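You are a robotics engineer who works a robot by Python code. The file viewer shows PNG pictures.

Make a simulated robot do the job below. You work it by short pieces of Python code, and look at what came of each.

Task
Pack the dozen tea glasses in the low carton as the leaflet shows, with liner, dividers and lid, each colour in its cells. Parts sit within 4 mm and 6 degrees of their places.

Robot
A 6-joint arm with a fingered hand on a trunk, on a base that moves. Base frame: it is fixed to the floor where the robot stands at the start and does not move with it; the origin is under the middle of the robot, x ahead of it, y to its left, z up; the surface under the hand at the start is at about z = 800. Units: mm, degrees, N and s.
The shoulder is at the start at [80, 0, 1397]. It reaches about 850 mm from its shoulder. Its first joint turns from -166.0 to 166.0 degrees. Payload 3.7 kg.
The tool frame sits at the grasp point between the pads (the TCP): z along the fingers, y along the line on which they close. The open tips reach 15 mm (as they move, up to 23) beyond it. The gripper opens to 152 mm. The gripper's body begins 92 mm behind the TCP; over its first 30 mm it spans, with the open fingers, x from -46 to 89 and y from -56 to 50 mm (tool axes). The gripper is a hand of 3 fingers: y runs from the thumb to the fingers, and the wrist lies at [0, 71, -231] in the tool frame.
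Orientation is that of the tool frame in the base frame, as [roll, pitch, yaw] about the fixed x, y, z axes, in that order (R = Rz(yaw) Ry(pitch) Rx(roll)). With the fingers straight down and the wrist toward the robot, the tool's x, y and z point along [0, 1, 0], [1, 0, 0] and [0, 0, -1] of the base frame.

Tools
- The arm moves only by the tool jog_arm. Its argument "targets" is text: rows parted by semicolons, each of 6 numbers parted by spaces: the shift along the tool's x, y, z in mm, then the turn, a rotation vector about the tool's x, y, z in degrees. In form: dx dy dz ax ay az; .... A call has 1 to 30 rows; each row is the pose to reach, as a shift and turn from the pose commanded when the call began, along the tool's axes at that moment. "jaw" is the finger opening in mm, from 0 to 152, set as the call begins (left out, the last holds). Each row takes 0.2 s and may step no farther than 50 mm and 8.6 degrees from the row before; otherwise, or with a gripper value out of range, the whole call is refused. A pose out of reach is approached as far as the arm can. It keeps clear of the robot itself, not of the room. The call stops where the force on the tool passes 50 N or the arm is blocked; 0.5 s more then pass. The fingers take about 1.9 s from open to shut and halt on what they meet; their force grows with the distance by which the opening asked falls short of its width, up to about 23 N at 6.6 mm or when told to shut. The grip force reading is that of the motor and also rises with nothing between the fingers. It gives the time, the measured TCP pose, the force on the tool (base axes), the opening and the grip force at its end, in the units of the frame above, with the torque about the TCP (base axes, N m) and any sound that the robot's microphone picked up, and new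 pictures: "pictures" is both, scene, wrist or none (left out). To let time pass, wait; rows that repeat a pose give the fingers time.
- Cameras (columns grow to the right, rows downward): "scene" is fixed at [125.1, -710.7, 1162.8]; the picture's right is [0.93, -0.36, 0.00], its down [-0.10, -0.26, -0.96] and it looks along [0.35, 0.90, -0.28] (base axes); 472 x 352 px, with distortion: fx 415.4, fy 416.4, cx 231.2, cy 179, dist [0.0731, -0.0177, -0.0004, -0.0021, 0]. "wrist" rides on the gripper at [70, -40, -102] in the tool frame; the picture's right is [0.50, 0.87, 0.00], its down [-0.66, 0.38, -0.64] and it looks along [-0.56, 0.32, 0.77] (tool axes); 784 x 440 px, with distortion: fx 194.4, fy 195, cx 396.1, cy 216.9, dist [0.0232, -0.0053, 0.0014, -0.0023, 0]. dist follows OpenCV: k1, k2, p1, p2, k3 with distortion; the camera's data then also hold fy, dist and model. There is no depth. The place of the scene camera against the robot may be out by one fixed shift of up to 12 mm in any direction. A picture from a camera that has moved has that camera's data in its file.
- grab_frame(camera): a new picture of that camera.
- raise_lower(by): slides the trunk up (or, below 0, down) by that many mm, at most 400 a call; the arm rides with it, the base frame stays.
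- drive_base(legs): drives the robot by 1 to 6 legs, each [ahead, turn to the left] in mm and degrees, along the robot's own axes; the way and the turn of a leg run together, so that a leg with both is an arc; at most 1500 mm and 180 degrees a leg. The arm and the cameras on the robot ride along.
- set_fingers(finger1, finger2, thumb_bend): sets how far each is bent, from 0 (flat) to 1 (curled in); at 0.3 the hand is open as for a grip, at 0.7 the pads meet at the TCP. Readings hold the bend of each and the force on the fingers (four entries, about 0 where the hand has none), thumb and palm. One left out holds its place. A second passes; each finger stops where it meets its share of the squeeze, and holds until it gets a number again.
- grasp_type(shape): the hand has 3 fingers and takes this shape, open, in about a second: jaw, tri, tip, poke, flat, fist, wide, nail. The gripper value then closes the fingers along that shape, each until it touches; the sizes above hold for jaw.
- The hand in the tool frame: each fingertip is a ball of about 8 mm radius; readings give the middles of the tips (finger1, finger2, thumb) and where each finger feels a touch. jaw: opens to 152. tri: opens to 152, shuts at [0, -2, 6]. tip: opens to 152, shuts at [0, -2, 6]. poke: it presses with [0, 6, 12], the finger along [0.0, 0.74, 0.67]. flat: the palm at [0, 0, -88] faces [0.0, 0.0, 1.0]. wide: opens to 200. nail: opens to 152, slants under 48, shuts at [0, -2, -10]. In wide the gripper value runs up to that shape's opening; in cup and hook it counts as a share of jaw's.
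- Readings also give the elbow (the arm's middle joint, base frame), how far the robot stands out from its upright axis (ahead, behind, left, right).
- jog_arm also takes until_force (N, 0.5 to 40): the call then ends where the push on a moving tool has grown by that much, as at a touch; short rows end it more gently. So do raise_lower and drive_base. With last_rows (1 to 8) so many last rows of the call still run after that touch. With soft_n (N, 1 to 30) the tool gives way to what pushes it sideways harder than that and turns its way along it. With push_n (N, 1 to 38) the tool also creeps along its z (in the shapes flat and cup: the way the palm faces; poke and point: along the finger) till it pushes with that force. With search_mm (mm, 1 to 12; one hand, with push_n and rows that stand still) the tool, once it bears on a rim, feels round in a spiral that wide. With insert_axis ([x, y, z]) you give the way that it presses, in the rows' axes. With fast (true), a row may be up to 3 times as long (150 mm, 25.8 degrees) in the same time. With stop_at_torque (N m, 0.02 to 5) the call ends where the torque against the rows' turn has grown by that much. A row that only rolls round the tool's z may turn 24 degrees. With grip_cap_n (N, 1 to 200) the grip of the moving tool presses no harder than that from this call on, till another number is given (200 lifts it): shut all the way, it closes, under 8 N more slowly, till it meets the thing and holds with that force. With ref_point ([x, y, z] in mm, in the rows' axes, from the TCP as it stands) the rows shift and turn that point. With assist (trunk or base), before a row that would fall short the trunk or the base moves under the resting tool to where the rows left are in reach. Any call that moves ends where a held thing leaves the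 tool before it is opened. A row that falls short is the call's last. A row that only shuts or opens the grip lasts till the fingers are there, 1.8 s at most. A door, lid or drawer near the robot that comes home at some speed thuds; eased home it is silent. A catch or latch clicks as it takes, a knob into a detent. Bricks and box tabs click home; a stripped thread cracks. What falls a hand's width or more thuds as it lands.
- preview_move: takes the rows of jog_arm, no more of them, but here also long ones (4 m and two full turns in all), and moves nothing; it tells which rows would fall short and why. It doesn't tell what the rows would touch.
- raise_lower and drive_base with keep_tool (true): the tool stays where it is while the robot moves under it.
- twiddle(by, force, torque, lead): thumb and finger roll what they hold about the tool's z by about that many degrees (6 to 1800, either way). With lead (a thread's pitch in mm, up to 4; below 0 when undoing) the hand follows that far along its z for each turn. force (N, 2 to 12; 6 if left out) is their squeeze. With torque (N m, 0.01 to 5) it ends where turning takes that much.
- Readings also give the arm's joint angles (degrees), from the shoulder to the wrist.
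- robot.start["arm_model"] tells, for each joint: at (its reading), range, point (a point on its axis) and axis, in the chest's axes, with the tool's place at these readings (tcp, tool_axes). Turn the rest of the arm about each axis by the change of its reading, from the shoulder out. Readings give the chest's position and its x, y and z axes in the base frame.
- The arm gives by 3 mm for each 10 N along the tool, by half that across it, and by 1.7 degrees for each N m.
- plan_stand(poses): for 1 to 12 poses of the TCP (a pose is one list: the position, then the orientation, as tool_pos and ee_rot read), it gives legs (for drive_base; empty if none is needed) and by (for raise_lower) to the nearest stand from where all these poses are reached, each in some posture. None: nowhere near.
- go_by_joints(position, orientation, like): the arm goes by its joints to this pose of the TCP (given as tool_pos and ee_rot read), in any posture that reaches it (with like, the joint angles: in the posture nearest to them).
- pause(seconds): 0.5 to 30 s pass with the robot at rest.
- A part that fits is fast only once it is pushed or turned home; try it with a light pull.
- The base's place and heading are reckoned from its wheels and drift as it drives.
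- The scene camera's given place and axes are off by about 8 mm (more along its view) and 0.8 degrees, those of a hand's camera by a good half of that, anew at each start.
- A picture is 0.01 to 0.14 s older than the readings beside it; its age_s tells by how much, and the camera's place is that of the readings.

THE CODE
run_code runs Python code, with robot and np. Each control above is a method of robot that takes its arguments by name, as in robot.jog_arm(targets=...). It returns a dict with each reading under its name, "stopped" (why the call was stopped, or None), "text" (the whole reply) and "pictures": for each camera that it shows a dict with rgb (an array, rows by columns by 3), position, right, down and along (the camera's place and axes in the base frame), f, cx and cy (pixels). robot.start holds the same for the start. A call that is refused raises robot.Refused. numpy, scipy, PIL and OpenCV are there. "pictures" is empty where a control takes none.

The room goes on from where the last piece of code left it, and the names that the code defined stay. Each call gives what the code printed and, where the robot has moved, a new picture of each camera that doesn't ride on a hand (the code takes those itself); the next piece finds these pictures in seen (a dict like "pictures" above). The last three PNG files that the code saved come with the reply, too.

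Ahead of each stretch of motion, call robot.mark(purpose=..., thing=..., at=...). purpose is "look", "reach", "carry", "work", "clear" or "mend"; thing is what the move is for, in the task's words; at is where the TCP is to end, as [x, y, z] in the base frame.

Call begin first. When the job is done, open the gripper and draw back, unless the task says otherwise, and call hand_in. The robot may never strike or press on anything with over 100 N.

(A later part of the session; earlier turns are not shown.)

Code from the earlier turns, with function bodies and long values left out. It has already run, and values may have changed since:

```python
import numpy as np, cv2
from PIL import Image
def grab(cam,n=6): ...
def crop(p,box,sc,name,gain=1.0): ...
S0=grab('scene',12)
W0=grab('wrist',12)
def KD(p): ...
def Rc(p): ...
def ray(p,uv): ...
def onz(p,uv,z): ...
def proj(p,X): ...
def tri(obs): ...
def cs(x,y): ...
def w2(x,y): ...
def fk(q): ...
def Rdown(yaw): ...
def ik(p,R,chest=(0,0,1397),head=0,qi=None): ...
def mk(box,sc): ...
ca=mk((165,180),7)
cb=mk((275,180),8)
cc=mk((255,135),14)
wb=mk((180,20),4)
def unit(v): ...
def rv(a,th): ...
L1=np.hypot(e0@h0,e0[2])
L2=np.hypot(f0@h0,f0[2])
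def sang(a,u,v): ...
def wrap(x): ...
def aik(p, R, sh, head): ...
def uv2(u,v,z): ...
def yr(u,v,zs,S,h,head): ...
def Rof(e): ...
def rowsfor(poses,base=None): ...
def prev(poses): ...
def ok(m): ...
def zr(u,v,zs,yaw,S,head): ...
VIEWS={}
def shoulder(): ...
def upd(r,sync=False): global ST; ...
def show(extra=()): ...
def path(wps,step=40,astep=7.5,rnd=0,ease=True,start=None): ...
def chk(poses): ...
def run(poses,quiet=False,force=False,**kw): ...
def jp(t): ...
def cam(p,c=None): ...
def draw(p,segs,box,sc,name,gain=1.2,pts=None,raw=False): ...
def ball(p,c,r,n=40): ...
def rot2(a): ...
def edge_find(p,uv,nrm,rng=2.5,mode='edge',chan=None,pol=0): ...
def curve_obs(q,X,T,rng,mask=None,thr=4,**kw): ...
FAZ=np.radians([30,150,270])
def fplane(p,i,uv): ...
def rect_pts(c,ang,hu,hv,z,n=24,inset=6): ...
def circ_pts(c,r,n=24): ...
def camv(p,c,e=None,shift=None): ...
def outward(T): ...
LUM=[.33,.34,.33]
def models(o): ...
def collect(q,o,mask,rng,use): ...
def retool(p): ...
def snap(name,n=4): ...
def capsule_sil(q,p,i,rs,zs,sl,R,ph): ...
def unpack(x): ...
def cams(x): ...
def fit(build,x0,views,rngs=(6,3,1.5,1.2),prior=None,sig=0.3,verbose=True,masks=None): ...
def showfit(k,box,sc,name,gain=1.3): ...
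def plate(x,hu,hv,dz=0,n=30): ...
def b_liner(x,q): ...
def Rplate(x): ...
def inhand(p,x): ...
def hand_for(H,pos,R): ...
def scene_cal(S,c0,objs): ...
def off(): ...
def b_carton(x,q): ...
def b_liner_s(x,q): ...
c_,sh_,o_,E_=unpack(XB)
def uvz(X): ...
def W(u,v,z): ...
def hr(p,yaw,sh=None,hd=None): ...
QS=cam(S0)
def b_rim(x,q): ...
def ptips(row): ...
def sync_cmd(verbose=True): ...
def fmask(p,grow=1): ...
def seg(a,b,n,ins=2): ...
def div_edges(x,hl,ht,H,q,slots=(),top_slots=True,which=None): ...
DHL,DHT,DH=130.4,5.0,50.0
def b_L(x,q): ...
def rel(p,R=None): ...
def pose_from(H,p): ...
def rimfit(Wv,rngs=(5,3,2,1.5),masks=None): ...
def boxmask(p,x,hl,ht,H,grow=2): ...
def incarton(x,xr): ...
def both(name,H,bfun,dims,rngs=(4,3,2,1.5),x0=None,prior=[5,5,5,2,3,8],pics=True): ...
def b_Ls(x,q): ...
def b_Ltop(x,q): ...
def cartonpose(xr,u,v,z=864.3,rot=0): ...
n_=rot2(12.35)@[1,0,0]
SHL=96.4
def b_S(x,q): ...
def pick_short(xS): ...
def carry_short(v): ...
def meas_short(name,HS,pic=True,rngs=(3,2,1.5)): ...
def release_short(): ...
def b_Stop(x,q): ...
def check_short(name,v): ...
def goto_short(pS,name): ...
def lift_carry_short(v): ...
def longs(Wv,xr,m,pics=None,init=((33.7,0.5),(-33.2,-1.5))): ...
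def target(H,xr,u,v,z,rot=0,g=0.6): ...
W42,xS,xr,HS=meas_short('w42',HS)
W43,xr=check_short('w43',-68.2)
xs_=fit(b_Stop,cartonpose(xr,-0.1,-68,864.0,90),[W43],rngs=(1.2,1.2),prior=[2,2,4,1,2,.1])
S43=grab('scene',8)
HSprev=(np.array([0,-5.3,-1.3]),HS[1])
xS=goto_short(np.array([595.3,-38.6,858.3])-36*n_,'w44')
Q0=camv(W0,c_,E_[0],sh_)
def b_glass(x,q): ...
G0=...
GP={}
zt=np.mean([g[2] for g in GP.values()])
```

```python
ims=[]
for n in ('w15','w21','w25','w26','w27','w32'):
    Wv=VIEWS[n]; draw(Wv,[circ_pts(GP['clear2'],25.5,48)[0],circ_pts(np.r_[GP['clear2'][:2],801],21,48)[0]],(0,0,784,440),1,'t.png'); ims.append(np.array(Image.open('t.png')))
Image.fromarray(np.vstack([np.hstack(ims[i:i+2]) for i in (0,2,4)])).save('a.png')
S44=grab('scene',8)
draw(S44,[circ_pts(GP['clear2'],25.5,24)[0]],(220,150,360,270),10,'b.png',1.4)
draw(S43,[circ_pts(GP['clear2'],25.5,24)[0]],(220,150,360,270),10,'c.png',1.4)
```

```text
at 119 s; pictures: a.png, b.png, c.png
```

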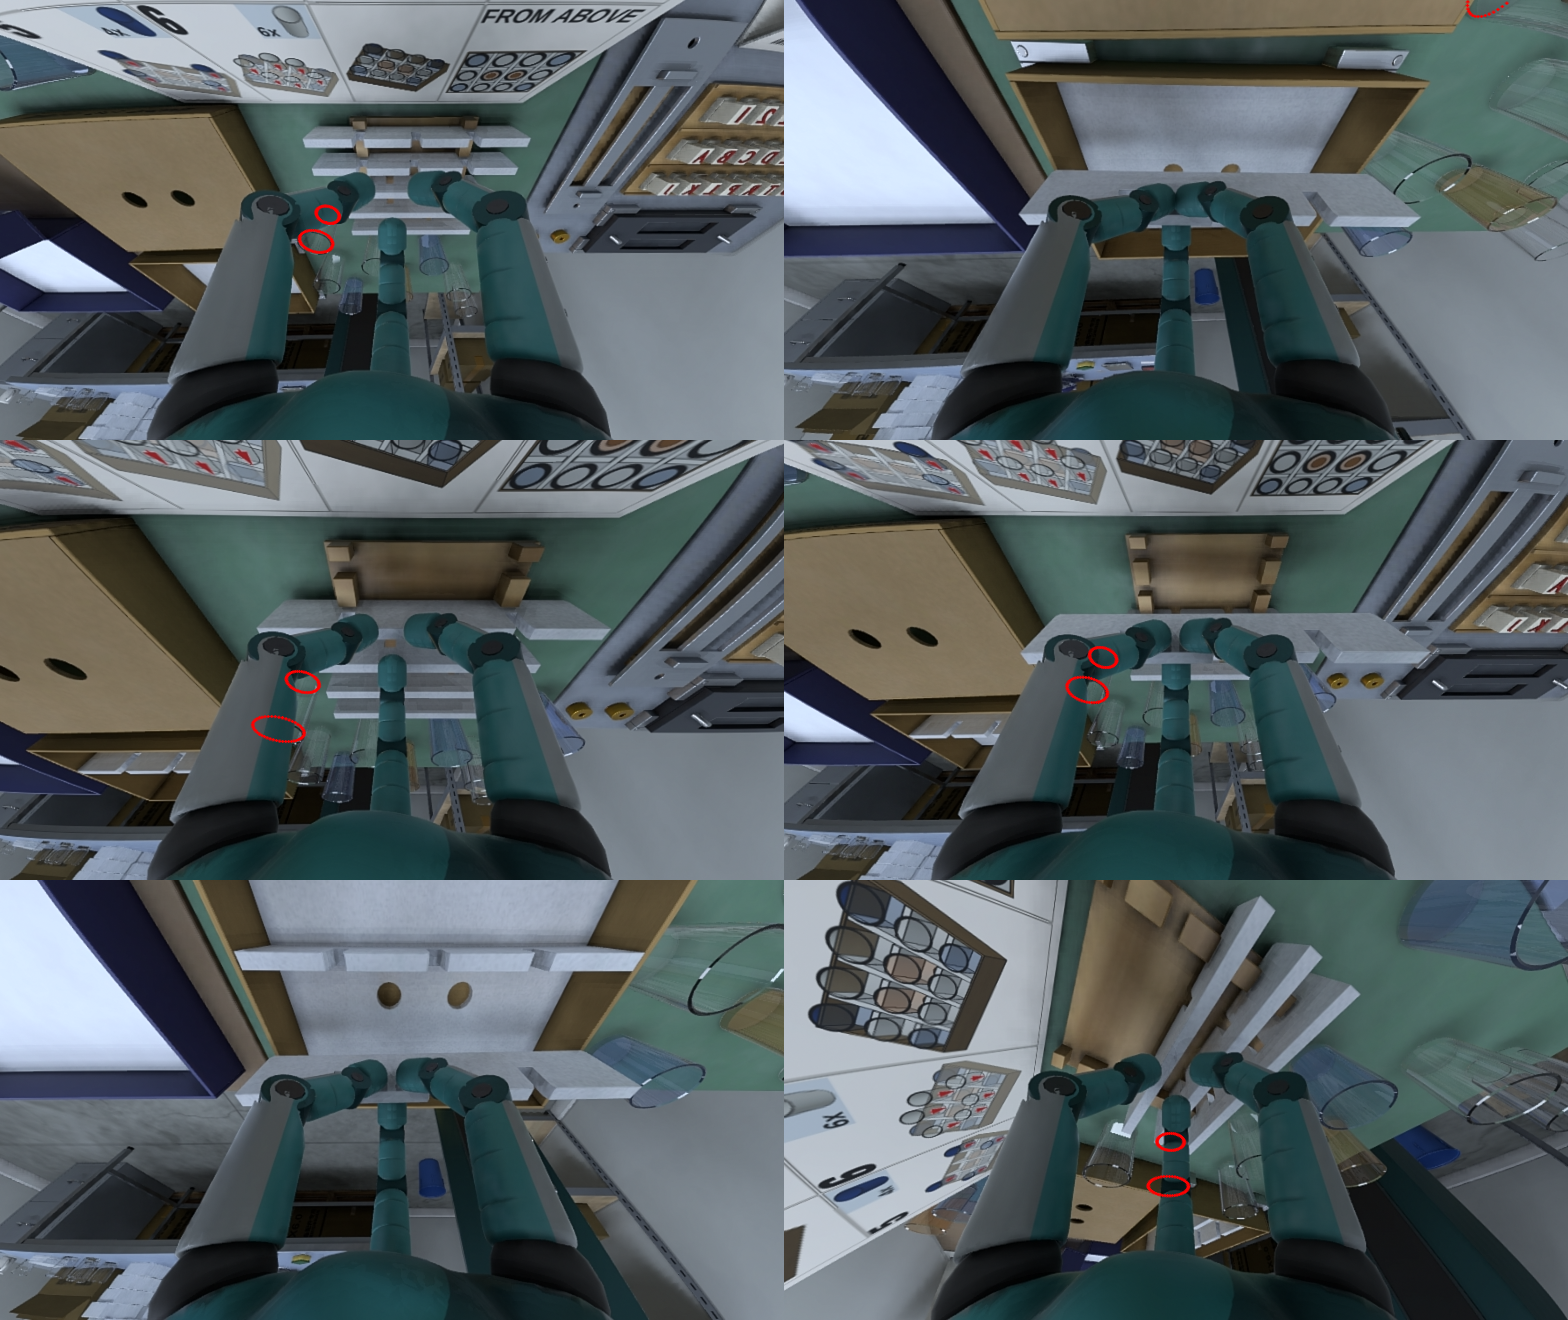

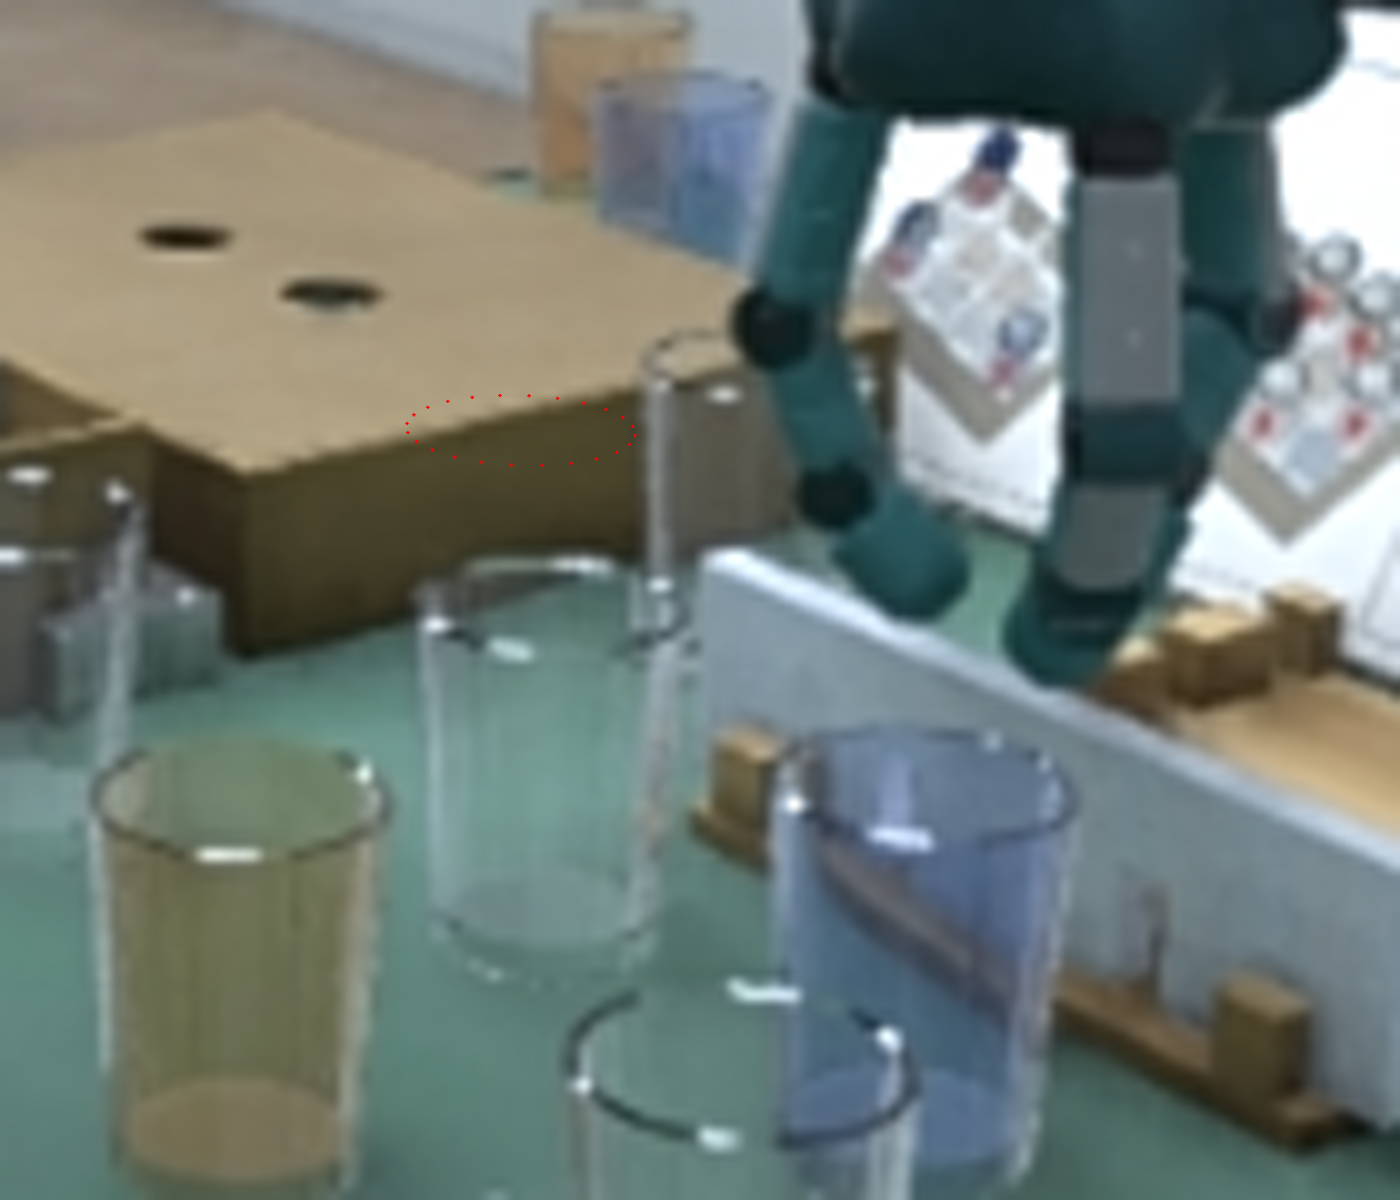

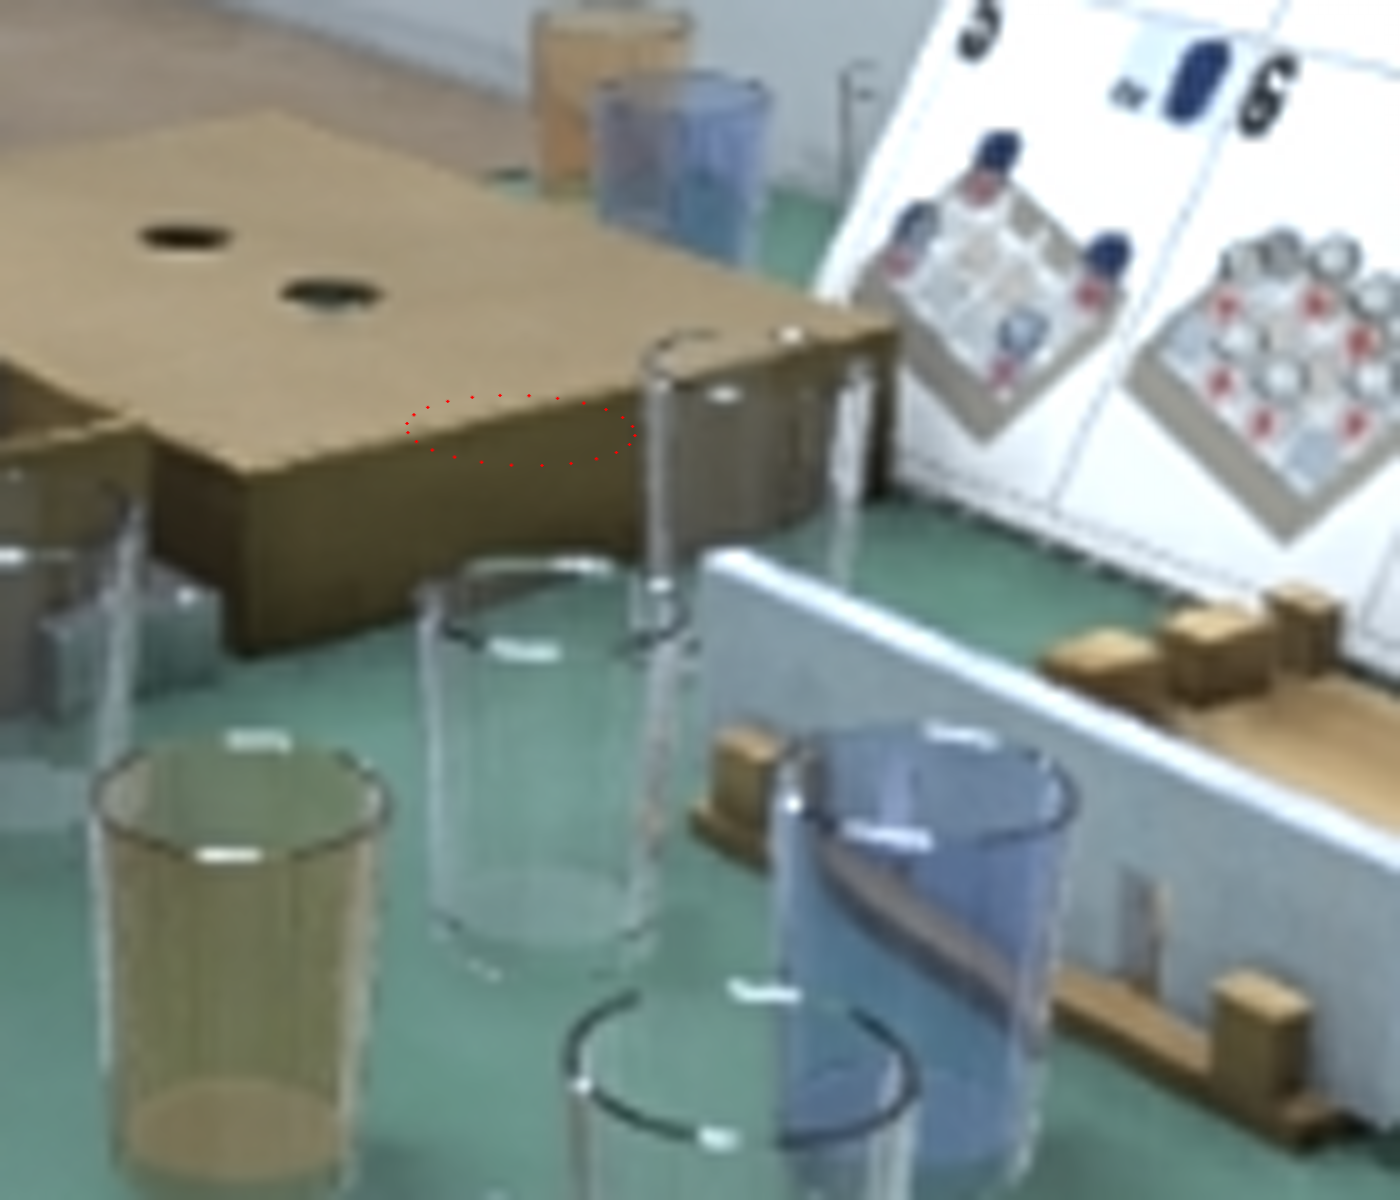

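```python
X,e=tri([(cam(S43),mk((220,150),10)(757,364)),(cam(VIEWS['w32']),w2(648,590))]); print(X,e); GP['clear2']=X
vs=[VIEWS[n] for n in ('w15','w16','w21','w22','w27','w32','w33','w34','w38','w40','w43','w44')]
MK={id(v):fmask(v) for v in vs}
for k in ('blue1','clear1','clear2','clear3','amber1','blue2','clear4','clear5','blue3'):
    use=[v for v in vs if not (k=='clear2' and v is not None and any(v is VIEWS[n] for n in ('w15','w16','w21','w22','w27')))]
    print(k,end=' '); x=fit(b_glass,[*GP[k][:2],871,25.5],use,rngs=(5,3,2,1.5),prior=[5,5,2,1],sig=0.6,masks=[MK[id(v)] for v in use]); GP[k]=x[:3]
g=xS[:3]-5*n_; Rg=Rdown(xS[3]-90)
for i in range(3):
    e=Rg@np.array([np.cos(FAZ[i]),np.sin(FAZ[i]),0])
    print(i,[(k,round(float(min(np.linalg.norm((g+r*e-GP[k])[:2]) for r in (20,40,48))-26.5-11),1)) for k in ('blue2','clear3','clear2')])
```

```text
[590.78 125.59 871.23] [array([-0. , -0.1]), array([ 0.1, -0.3])]
blue1 fit [309.87  38.35 874.28  25.43] sd [0.14 0.29 0.13 0.08] n 191 rms 0.8
clear1 fit [393.46  87.95 873.86  25.38] sd [0.06 0.12 0.07 0.05] n 347 rms 0.92
clear2 fit [592.83 122.64 874.68  25.2 ] sd [0.35 0.99 0.57 0.14] n 87 rms 0.63
clear3 fit [475.55  -2.47 872.58  25.81] sd [0.07 0.09 0.06 0.06] n 257 rms 0.83
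amber1 fit [380.79 -69.27 872.6   26.36] sd [0.12 0.2  0.09 0.1 ] n 188 rms 0.96
blue2 fit [ 498.02 -104.54  872.91   25.87] sd [0.07 0.09 0.06 0.06] n 286 rms 0.87
clear4 fit [ 415.8  -188.82  872.65   25.4 ] sd [0.11 0.08 0.07 0.05] n 351 rms 0.93
clear5 fit [ 347.95 -237.48  872.47   25.21] sd [0.18 0.14 0.09 0.08] n 247 rms 0.98
blue3 fit [ 554.58 -218.01  873.5    26.43] sd [0.15 0.19 0.11 0.16] n 101 rms 1.04
0 [('blue2', 5.9), ('clear3', 59.6), ('clear2', 156.7)]
1 [('blue2', 46.5), ('clear3', 10.5), ('clear2', 114.1)]
2 [('blue2', 60.3), ('clear3', 69.4), ('clear2', 122.9)]
at 119 s; pictures: none, as the robot has not moved
```

```python
HS=pick_short(xS)
lift_carry_short(68.4)
W45,xS,xr,HS=meas_short('w45',HSprev,rngs=(6,4,3,2,1.5)); print(HS)
L_=longs(W45,xr,fmask(W45)|boxmask(W45,xS,SHL,DHT,DH),init=((33.7,0),(-33.3,-0.9)))
```

```text
t 121.0 pos [555.9, -45.7, 859.0] rot [179.7, -0.2, -77.6] F [0.5, -0.1, 0.6] T [0.0, 0.0, 0.0] w 22.6 gf 0.0 stop None
   bend [0.64, 0.64, 0.64] ff [0.0, 0.0, 0.0, 0.0, 0.1, 0.0] tips [[16.6, 10.0, 6.4], [-16.7, 9.9, 5.8], [-0.3, -20.2, 4.9]] chest [51.1, 11.4, 1457.9]
   > joints allow a turn about the tool's z of: [20.0, -90.0]
t 122.1 pos [556.1, -45.7, 858.9] rot [179.7, -0.2, -77.6] F [-0.2, 0.0, -0.6] T [0.0, -0.01, 0.0] w 15.7 gf 8.0 stop None
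   bend [0.69, 0.69, 0.66] ff [4.5, 4.0, 0.1, 0.0, 8.7, 0.0] tips [[9.9, 5.5, 4.3], [-9.1, 5.8, 3.7], [0.1, -15.9, 5.6]] chest [51.1, 11.5, 1457.9]
   > mean force: [-0.11, 0.0, 0.22]
   > touch: [[9.2, 0.2, 4.5], [-9.2, 0.1, 3.8], [-0.3, -10.4, 6.5]]
   > joints allow a turn about the tool's z of: [20.0, -90.0]
{'reach': 79.7, 'q6': 31.6, 'q7': 20.3, 'col': 119.5, 'q4': 30.4, 'rho': 256.8} 21
t 126.9 pos [310.7, 332.3, 922.4] rot [-177.9, -0.2, 13.1] F [0.2, 0.4, 0.4] T [0.01, -0.01, 0.02] w 14.2 gf 8.0 stop None
   bend [0.7, 0.7, 0.66] ff [4.3, 4.6, 0.0, 0.1, 8.9, 0.0] tips [[8.4, 5.5, 3.8], [-9.0, 3.9, 3.4], [0.1, -15.9, 5.6]] chest [51.1, 11.6, 1457.9]
   > touch: [[9.2, -1.1, 5.3], [-9.2, -0.9, 5.1], [-0.2, -11.7, 6.3]]
   > joints allow a turn about the tool's z of: [40.0, -50.0]
fit [309.6  338.6  923.29 102.76  -0.01   2.58] sd [0.13 0.03 0.19 0.03 0.14 0.06] n 163 rms 0.61
fit [324.5  271.95  12.28 863.75] sd [0.02 0.03 0.02 0.05] n 228 rms 0.72
short [ -0.38  68.3  923.54  90.48  -0.01   2.58]
far divider [ 33.73   0.69 864.17   0.04  -0.01  -0.01]
near divider [-33.37   0.33 864.31  -0.79  -0.     0.  ]
(array([ 0.36, -6.41, -0.65]), array([[ 0.01, -1.  ,  0.  ],
       [-1.  , -0.01, -0.08],
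       [ 0.08, -0.  , -1.  ]]))
far  [ 33.73   0.68 864.15   0.04  -0.01  -0.01] u at v=+68,0,-68: [33.68 33.73 33.78]
near [-33.38   0.3  864.32  -0.8    0.     0.  ] u at v=+68,0,-68: [-32.43 -33.38 -34.34]
at 127 s; pictures: scene, a.png
```

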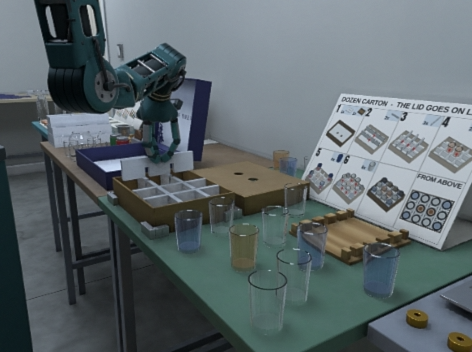

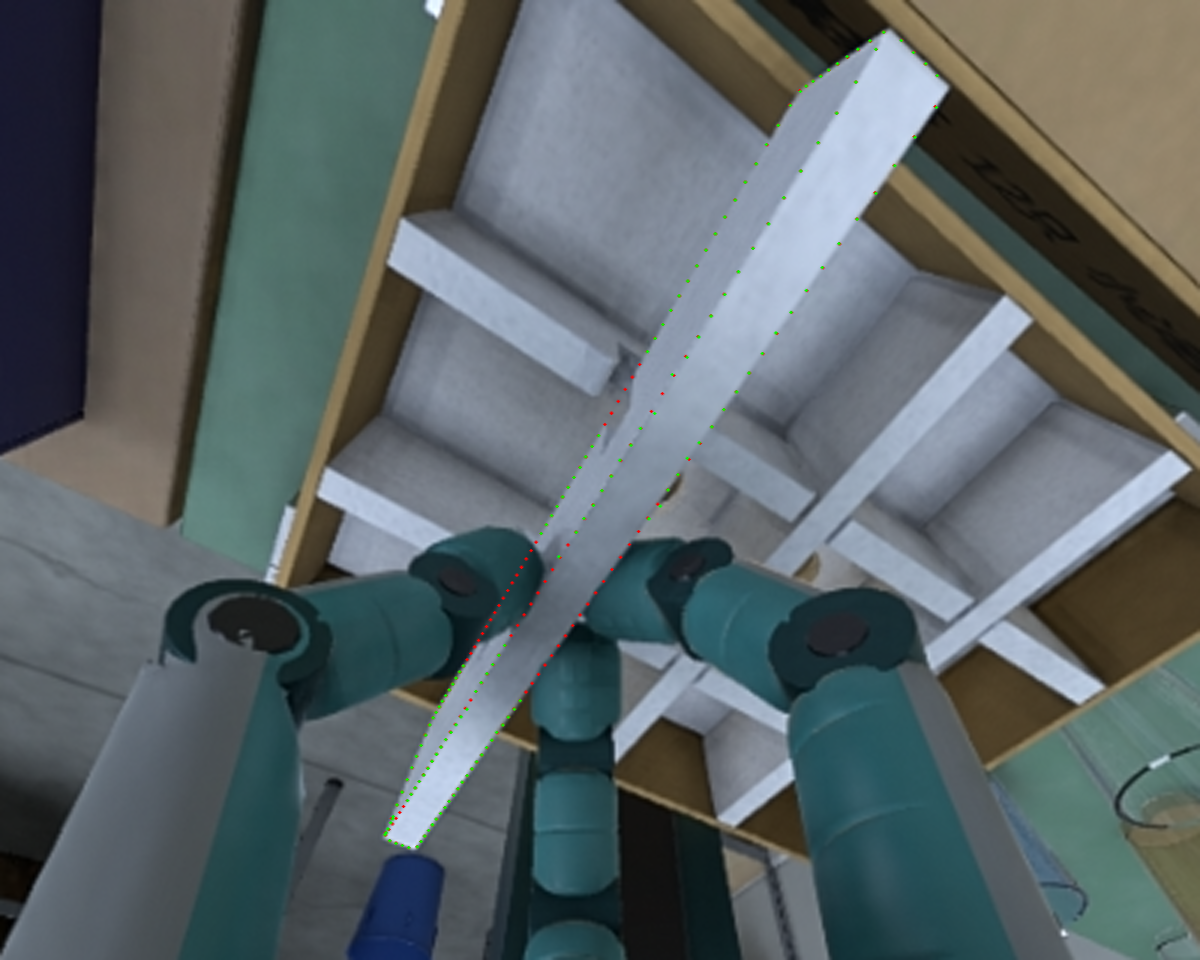

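```python
import inspect
show()
```

```text
t 126.9 pos [310.7, 332.3, 922.4] rot [-177.9, -0.2, 13.1] F [0.2, 0.4, 0.4] T [0.01, -0.01, 0.02] w 14.2 gf 8.0 stop None
   bend [0.7, 0.7, 0.66] ff [4.3, 4.6, 0.0, 0.1, 8.9, 0.0] tips [[8.4, 5.5, 3.8], [-9.0, 3.9, 3.4], [0.1, -15.9, 5.6]] chest [51.1, 11.6, 1457.9]
   > touch: [[9.2, -1.1, 5.3], [-9.2, -0.9, 5.1], [-0.2, -11.7, 6.3]]
   > joints allow a turn about the tool's z of: [40.0, -50.0]
at 127 s; pictures: none, as the robot has not moved
```

```python
robot.mark(purpose='carry',thing='short divider',at=list(map(float,target(HS,xr,0.2,68.6,895,90.0)[0])))
run([target(HS,xr,0.2,68.6,z,90.0) for z in (923,921,918.5,916,913.5,911,907,902,897,895)],until_force=3)
W46,xS,xr,HS=meas_short('W46',HS)
```

```text
t 129.2 pos [311.1, 332.1, 893.1] rot [-175.2, -0.3, 12.4] F [-0.2, 0.1, 0.1] T [0.0, -0.01, -0.01] w 13.8 gf 6.9 stop None
   bend [0.7, 0.7, 0.66] ff [4.3, 4.0, 0.0, 0.0, 8.2, 0.0] tips [[8.4, 5.5, 3.8], [-9.0, 3.9, 3.4], [0.0, -17.1, 6.9]] chest [51.0, 11.6, 1457.9]
   > touch: [[9.2, -0.8, 4.8], [-9.5, -1.0, 5.3], [-0.3, -10.8, 6.0]]
   > joints allow a turn about the tool's z of: [40.0, -70.0]
fit [310.14 338.54 894.28 102.23   0.61   0.11] sd [0.13 0.03 0.19 0.03 0.14 0.06] n 163 rms 0.45
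fit [323.95 269.5   12.08 863.04] sd [0.02 0.03 0.01 0.05] n 214 rms 0.68
short [  0.94  70.4  895.24  90.15   0.61   0.11]
far divider [ 33.74   0.76 864.15  -0.04  -0.01  -0.  ]
near divider [-34.14   0.4  864.28  -0.58  -0.    -0.  ]
at 129 s; pictures: scene, a.png
```

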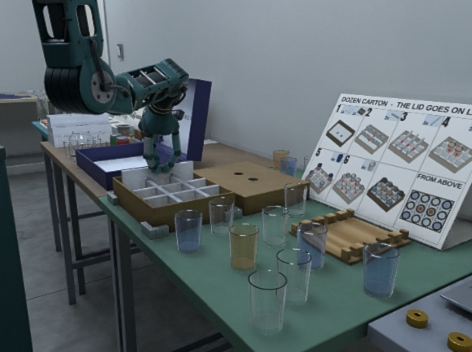

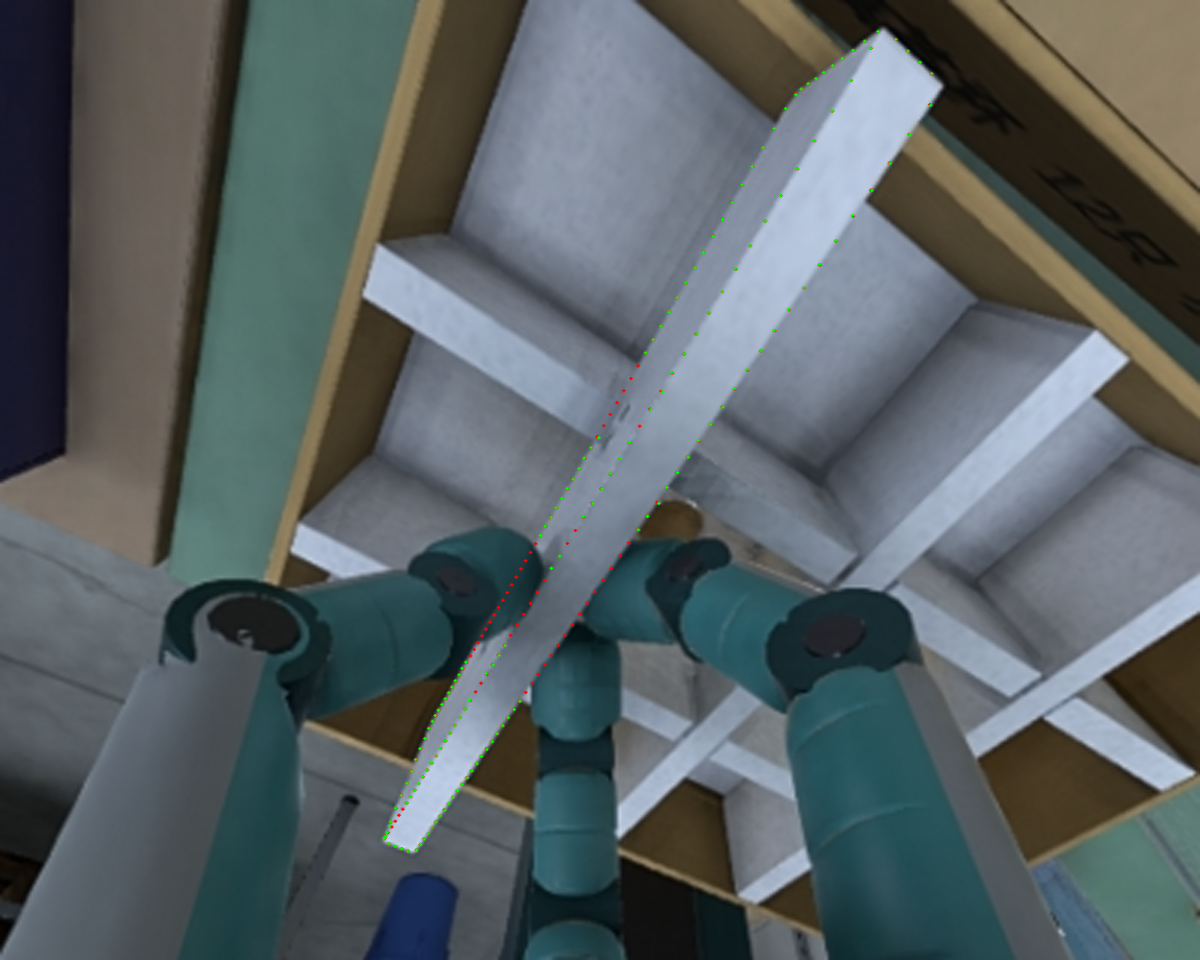

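```python
tg=[target(HS,xr,0.4,v,z,90.0) for v,z in ((69.6,894),(69.0,892),(68.7,889.5),(68.6,887),(68.6,884),(68.6,880),(68.6,876),(68.6,873),(68.6,871))]
robot.mark(purpose='work',thing='short divider',at=list(map(float,tg[-1][0])))
run(tg,until_force=4)
W47,xS,xr,HS=meas_short('W47',HS)
```

```text
t 131.5 pos [310.8, 330.4, 868.7] rot [-175.0, -1.1, 12.6] F [0.1, -0.3, -0.3] T [0.02, -0.02, 0.0] w 13.8 gf 6.8 stop None
   bend [0.7, 0.7, 0.66] ff [4.3, 4.0, 0.0, 0.0, 8.3, 0.0] tips [[8.4, 5.5, 3.8], [-9.0, 3.9, 3.4], [0.0, -17.1, 6.9]] chest [51.0, 11.6, 1457.9]
   > touch: [[8.5, -1.7, 5.1], [-9.2, -0.7, 4.6], [0.2, -10.9, 4.9]]
   > joints allow a turn about the tool's z of: [40.0, -80.0]
fit [309.65 336.86 870.03 102.48  -0.27   0.07] sd [0.13 0.03 0.18 0.03 0.14 0.06] n 158 rms 0.64
fit [324.33 270.81  12.25 863.04] sd [0.02 0.02 0.01 0.03] n 219 rms 0.76
short [ -0.34  67.66 870.99  90.23  -0.27   0.07]
far divider [ 33.73   0.21 864.2    0.04  -0.03  -0.  ]
near divider [-33.9   -0.   864.3   -0.09  -0.     0.  ]
at 132 s; pictures: scene, a.png
```

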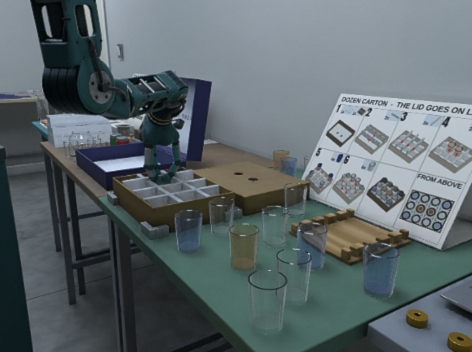

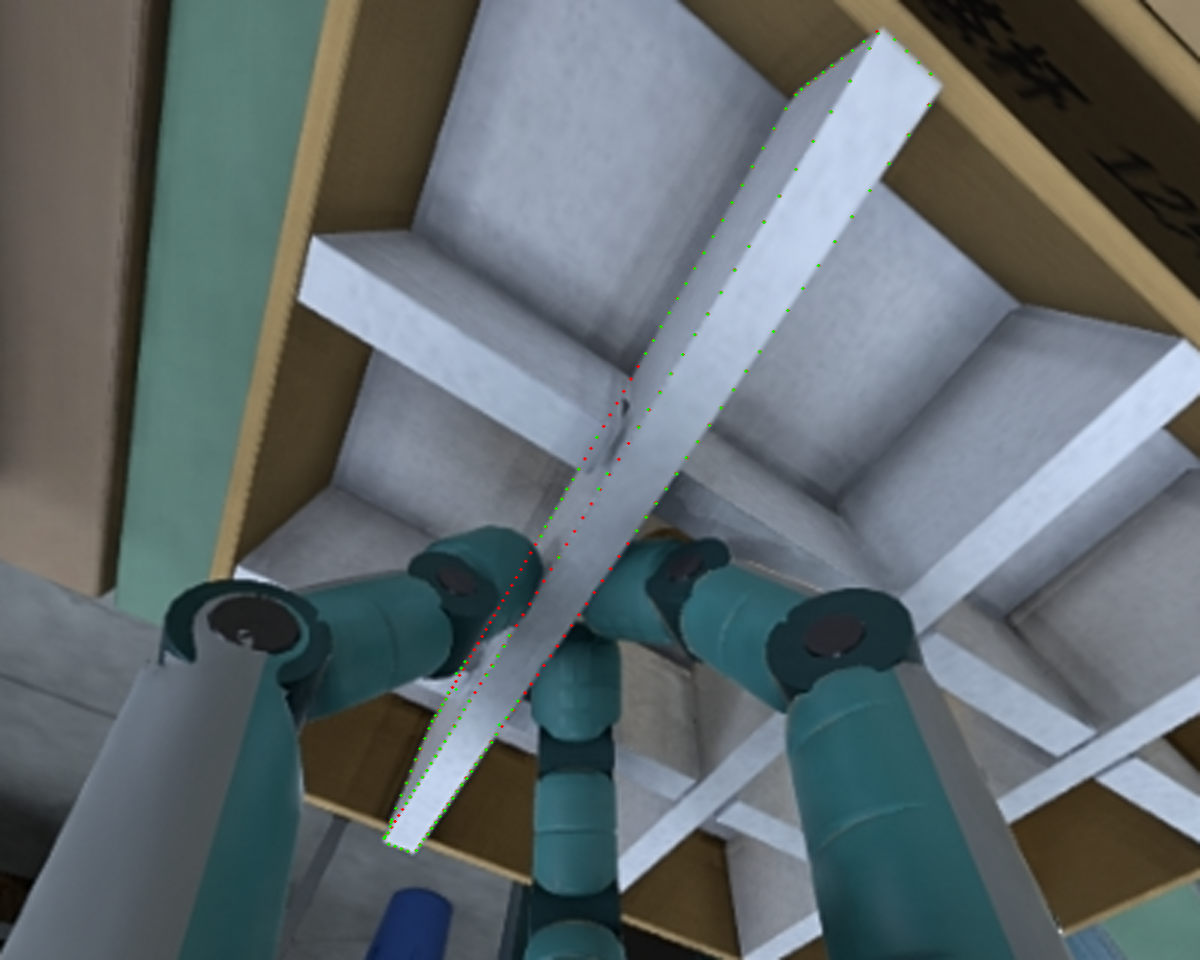

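```python
release_short()
W48,xr=check_short('W48',68.0)
crop(W48,(0,0,784,440),1.6,'b.png',1.3)
```

```text
t 133.8 pos [310.3, 331.7, 912.2] rot [-175.0, -1.1, 12.6] F [-0.3, 0.2, 0.0] T [-0.02, 0.0, -0.02] w 24.5 gf 0.1 stop None
   bend [0.64, 0.64, 0.63] ff [0.0, 0.0, 0.0, 0.0, 0.0, 0.0] tips [[17.6, 10.3, 5.7], [-16.9, 9.3, 6.5], [-0.5, -22.0, 6.1]] chest [51.0, 11.7, 1457.9]
   > joints allow a turn about the tool's z of: [40.0, -60.0]
fit [323.6  270.18  12.31 863.77] sd [0.02 0.03 0.01 0.05] n 241 rms 0.59
fit [308.82 336.98 863.57 102.28   0.34   0.  ] sd [0.23 0.04 0.46 0.06 0.4  0.1 ] n 114 rms 0.51
short [ -0.21  68.41 863.8   89.97   0.34   0.  ]
at 134 s; pictures: scene, a.png, b.png
```

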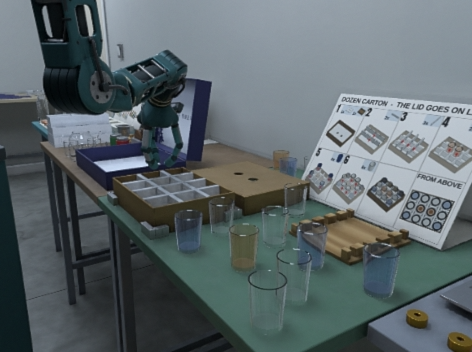

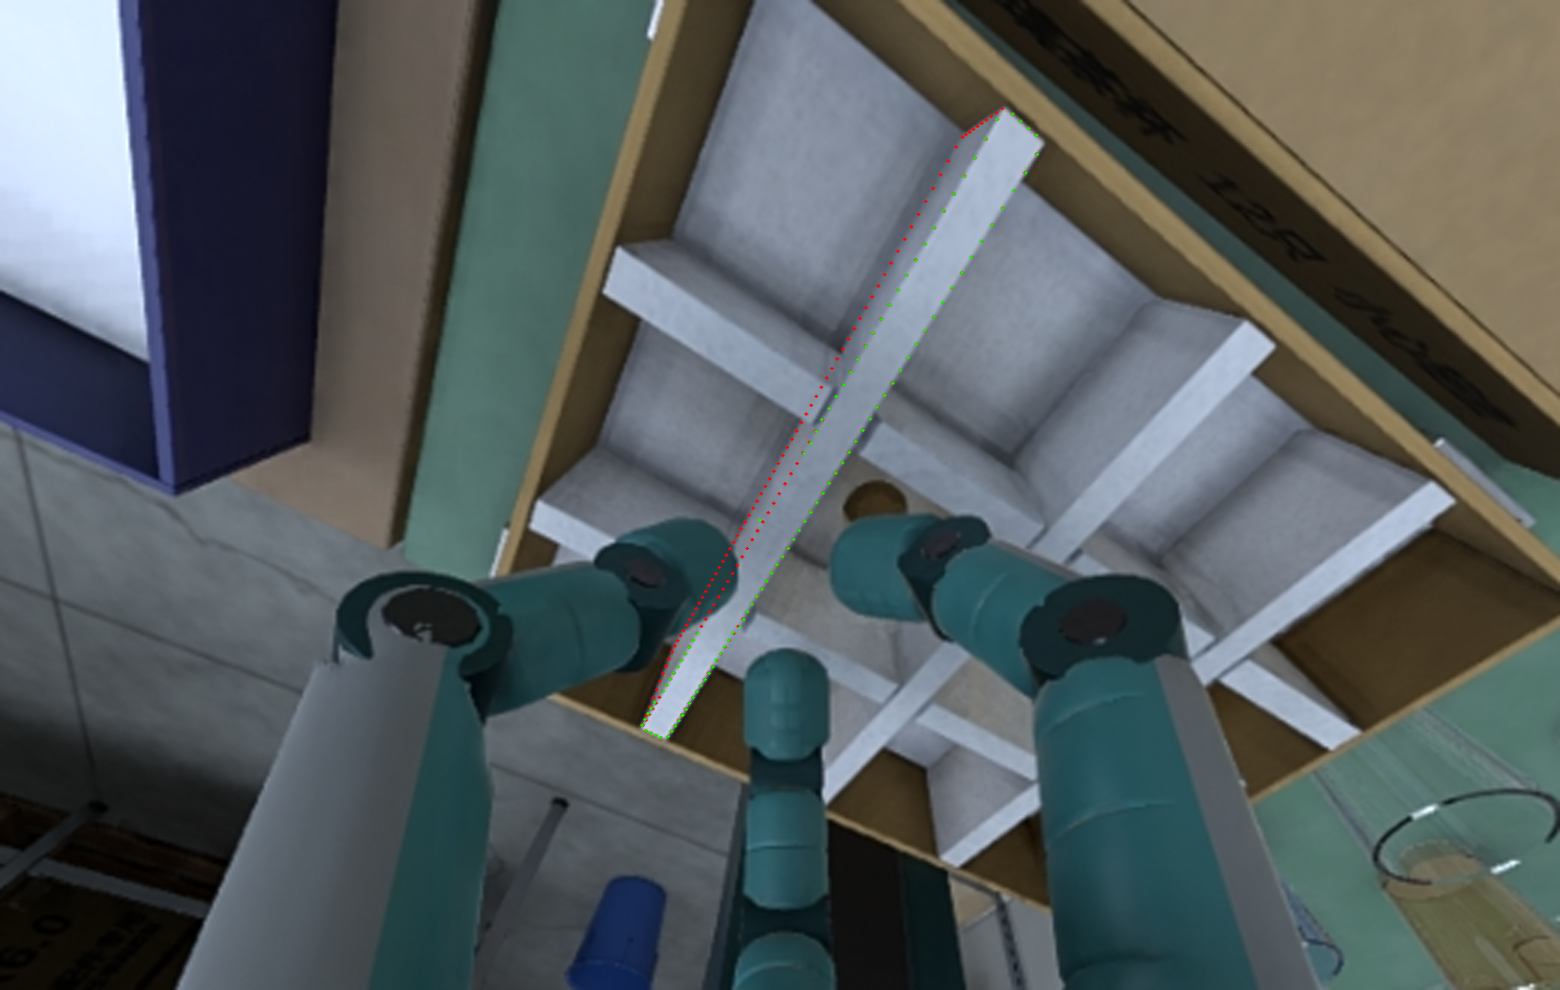

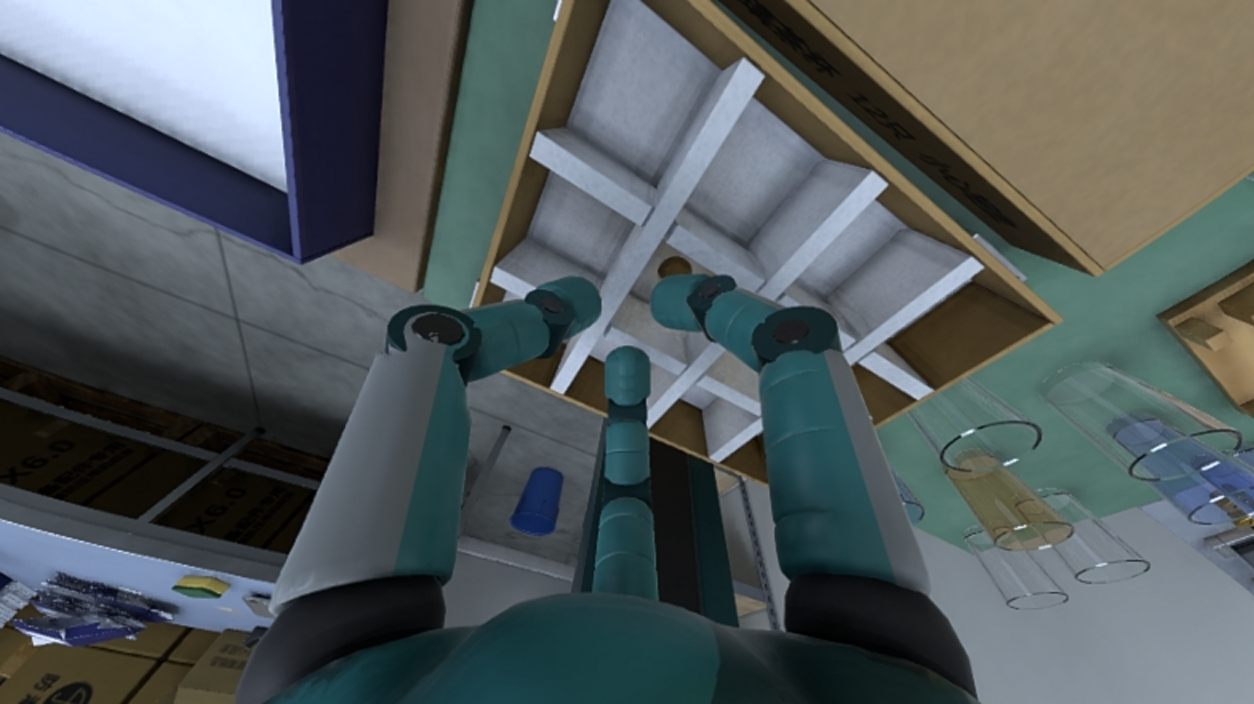

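```python
S=grab('scene',8); crop(S,(290,85,472,255),6,'a.png',1.0); crop(S,(100,130,420,345),4,'b.png',1.3)
print(L1,L2,GP)
sh,hd=shoulder(); print(sh,hd)
def az(p): 
    sh,_=shoulder(); return np.degrees(np.arctan2(p[1]-sh[1],p[0]-sh[0]))
def yr(p,zs,sh=None,hd=None):
    s,h=shoulder(); sh=s if sh is None else sh; hd=h if hd is None else hd
    ys=[y for y in range(-150,120,1) if all((lambda qm: qm[0] is not None and ok(qm[1]) and qm[0][6]>0)(aik([p[0],p[1],z],Rdown(y),sh,hd)) for z in zs)]
    return (ys[0],ys[-1]) if ys else None
for k,p in GP.items(): print(k,np.round(p,1),round(az(p)),yr(p,(870,)),yr(p,(870,965)))
for u in (-68.2,0,68.2):
    for v in (-102.3,-34.1,34.1,102.3):
        p=W(u,v,0); print(u,v,np.round(p[:2]),round(az(p)),yr(p,(884,)),yr(p,(884,970)))
```

```text
343.0446002308377 264.09986320998973 {'blue1': array([309.87,  38.35, 874.28]), 'clear1': array([393.46,  87.95, 873.86]), 'clear2': array([592.83, 122.64, 874.68]), 'clear3': array([475.55,  -2.47, 872.58]), 'amber1': array([380.79, -69.27, 872.6 ]), 'blue2': array([ 498.02, -104.54,  872.91]), 'clear4': array([ 415.8 , -188.82,  872.65]), 'blue4': array([700.54, 372.38, 871.85]), 'clear5': array([ 347.95, -237.48,  872.47]), 'blue3': array([ 554.58, -218.01,  873.5 ]), 'amber2': array([731.92, 479.51, 869.95]), 'clear6': array([776.14, 361.35, 874.01])}
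[ 123.25   46.05 1457.89] 25.429843227640113
blue1 [309.9  38.3 874.3] -2 (-49, 10) (-49, -17)
clear1 [393.5  87.9 873.9] 9 (-74, 27) (-72, 0)
clear2 [592.8 122.6 874.7] 9 (-73, 11) (-71, 11)
clear3 [475.5  -2.5 872.6] -8 (-90, 23) (-88, -9)
amber1 [380.8 -69.3 872.6] -24 (-107, -5) (-105, -33)
blue2 [ 498.  -104.5  872.9] -22 (-104, 38) (-102, -16)
clear4 [ 415.8 -188.8  872.7] -39 (-121, -2) (-119, -38)
blue4 [700.5 372.4 871.9] 29 None None
clear5 [ 348.  -237.5  872.5] -52 (-134, -19) (-132, -52)
blue3 [ 554.6 -218.   873.5] -31 (-114, -54) (-112, -54)
amber2 [731.9 479.5 869.9] 35 None None
clear6 [776.1 361.3 874. ] 26 None None
-68.2 -102.3 [280. 157.] 35 (19, 44) (19, 20)
-68.2 -34.1 [265. 223.] 51 (8, 62) (8, 38)
-68.2 34.1 [251. 290.] 62 (-20, 76) (-18, 52)
-68.2 102.3 [236. 357.] 70 (-12, 90) (-10, 64)
0 -102.3 [346. 171.] 29 (-52, 42) (-52, 18)
0 -34.1 [332. 238.] 43 (-40, 57) (-38, 33)
0 34.1 [317. 304.] 53 (-29, 72) (-27, 47)
0 102.3 [303. 371.] 61 (-21, 89) (-19, 60)
68.2 -102.3 [413. 185.] 26 (-56, 44) (-54, 19)
68.2 -34.1 [398. 252.] 37 (-45, 59) (-43, 33)
68.2 34.1 [384. 319.] 46 (-36, 76) (-34, 46)
68.2 102.3 [370. 385.] 54 (-28, 113) (-26, 61)
at 134 s; pictures: a.png, b.png
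```

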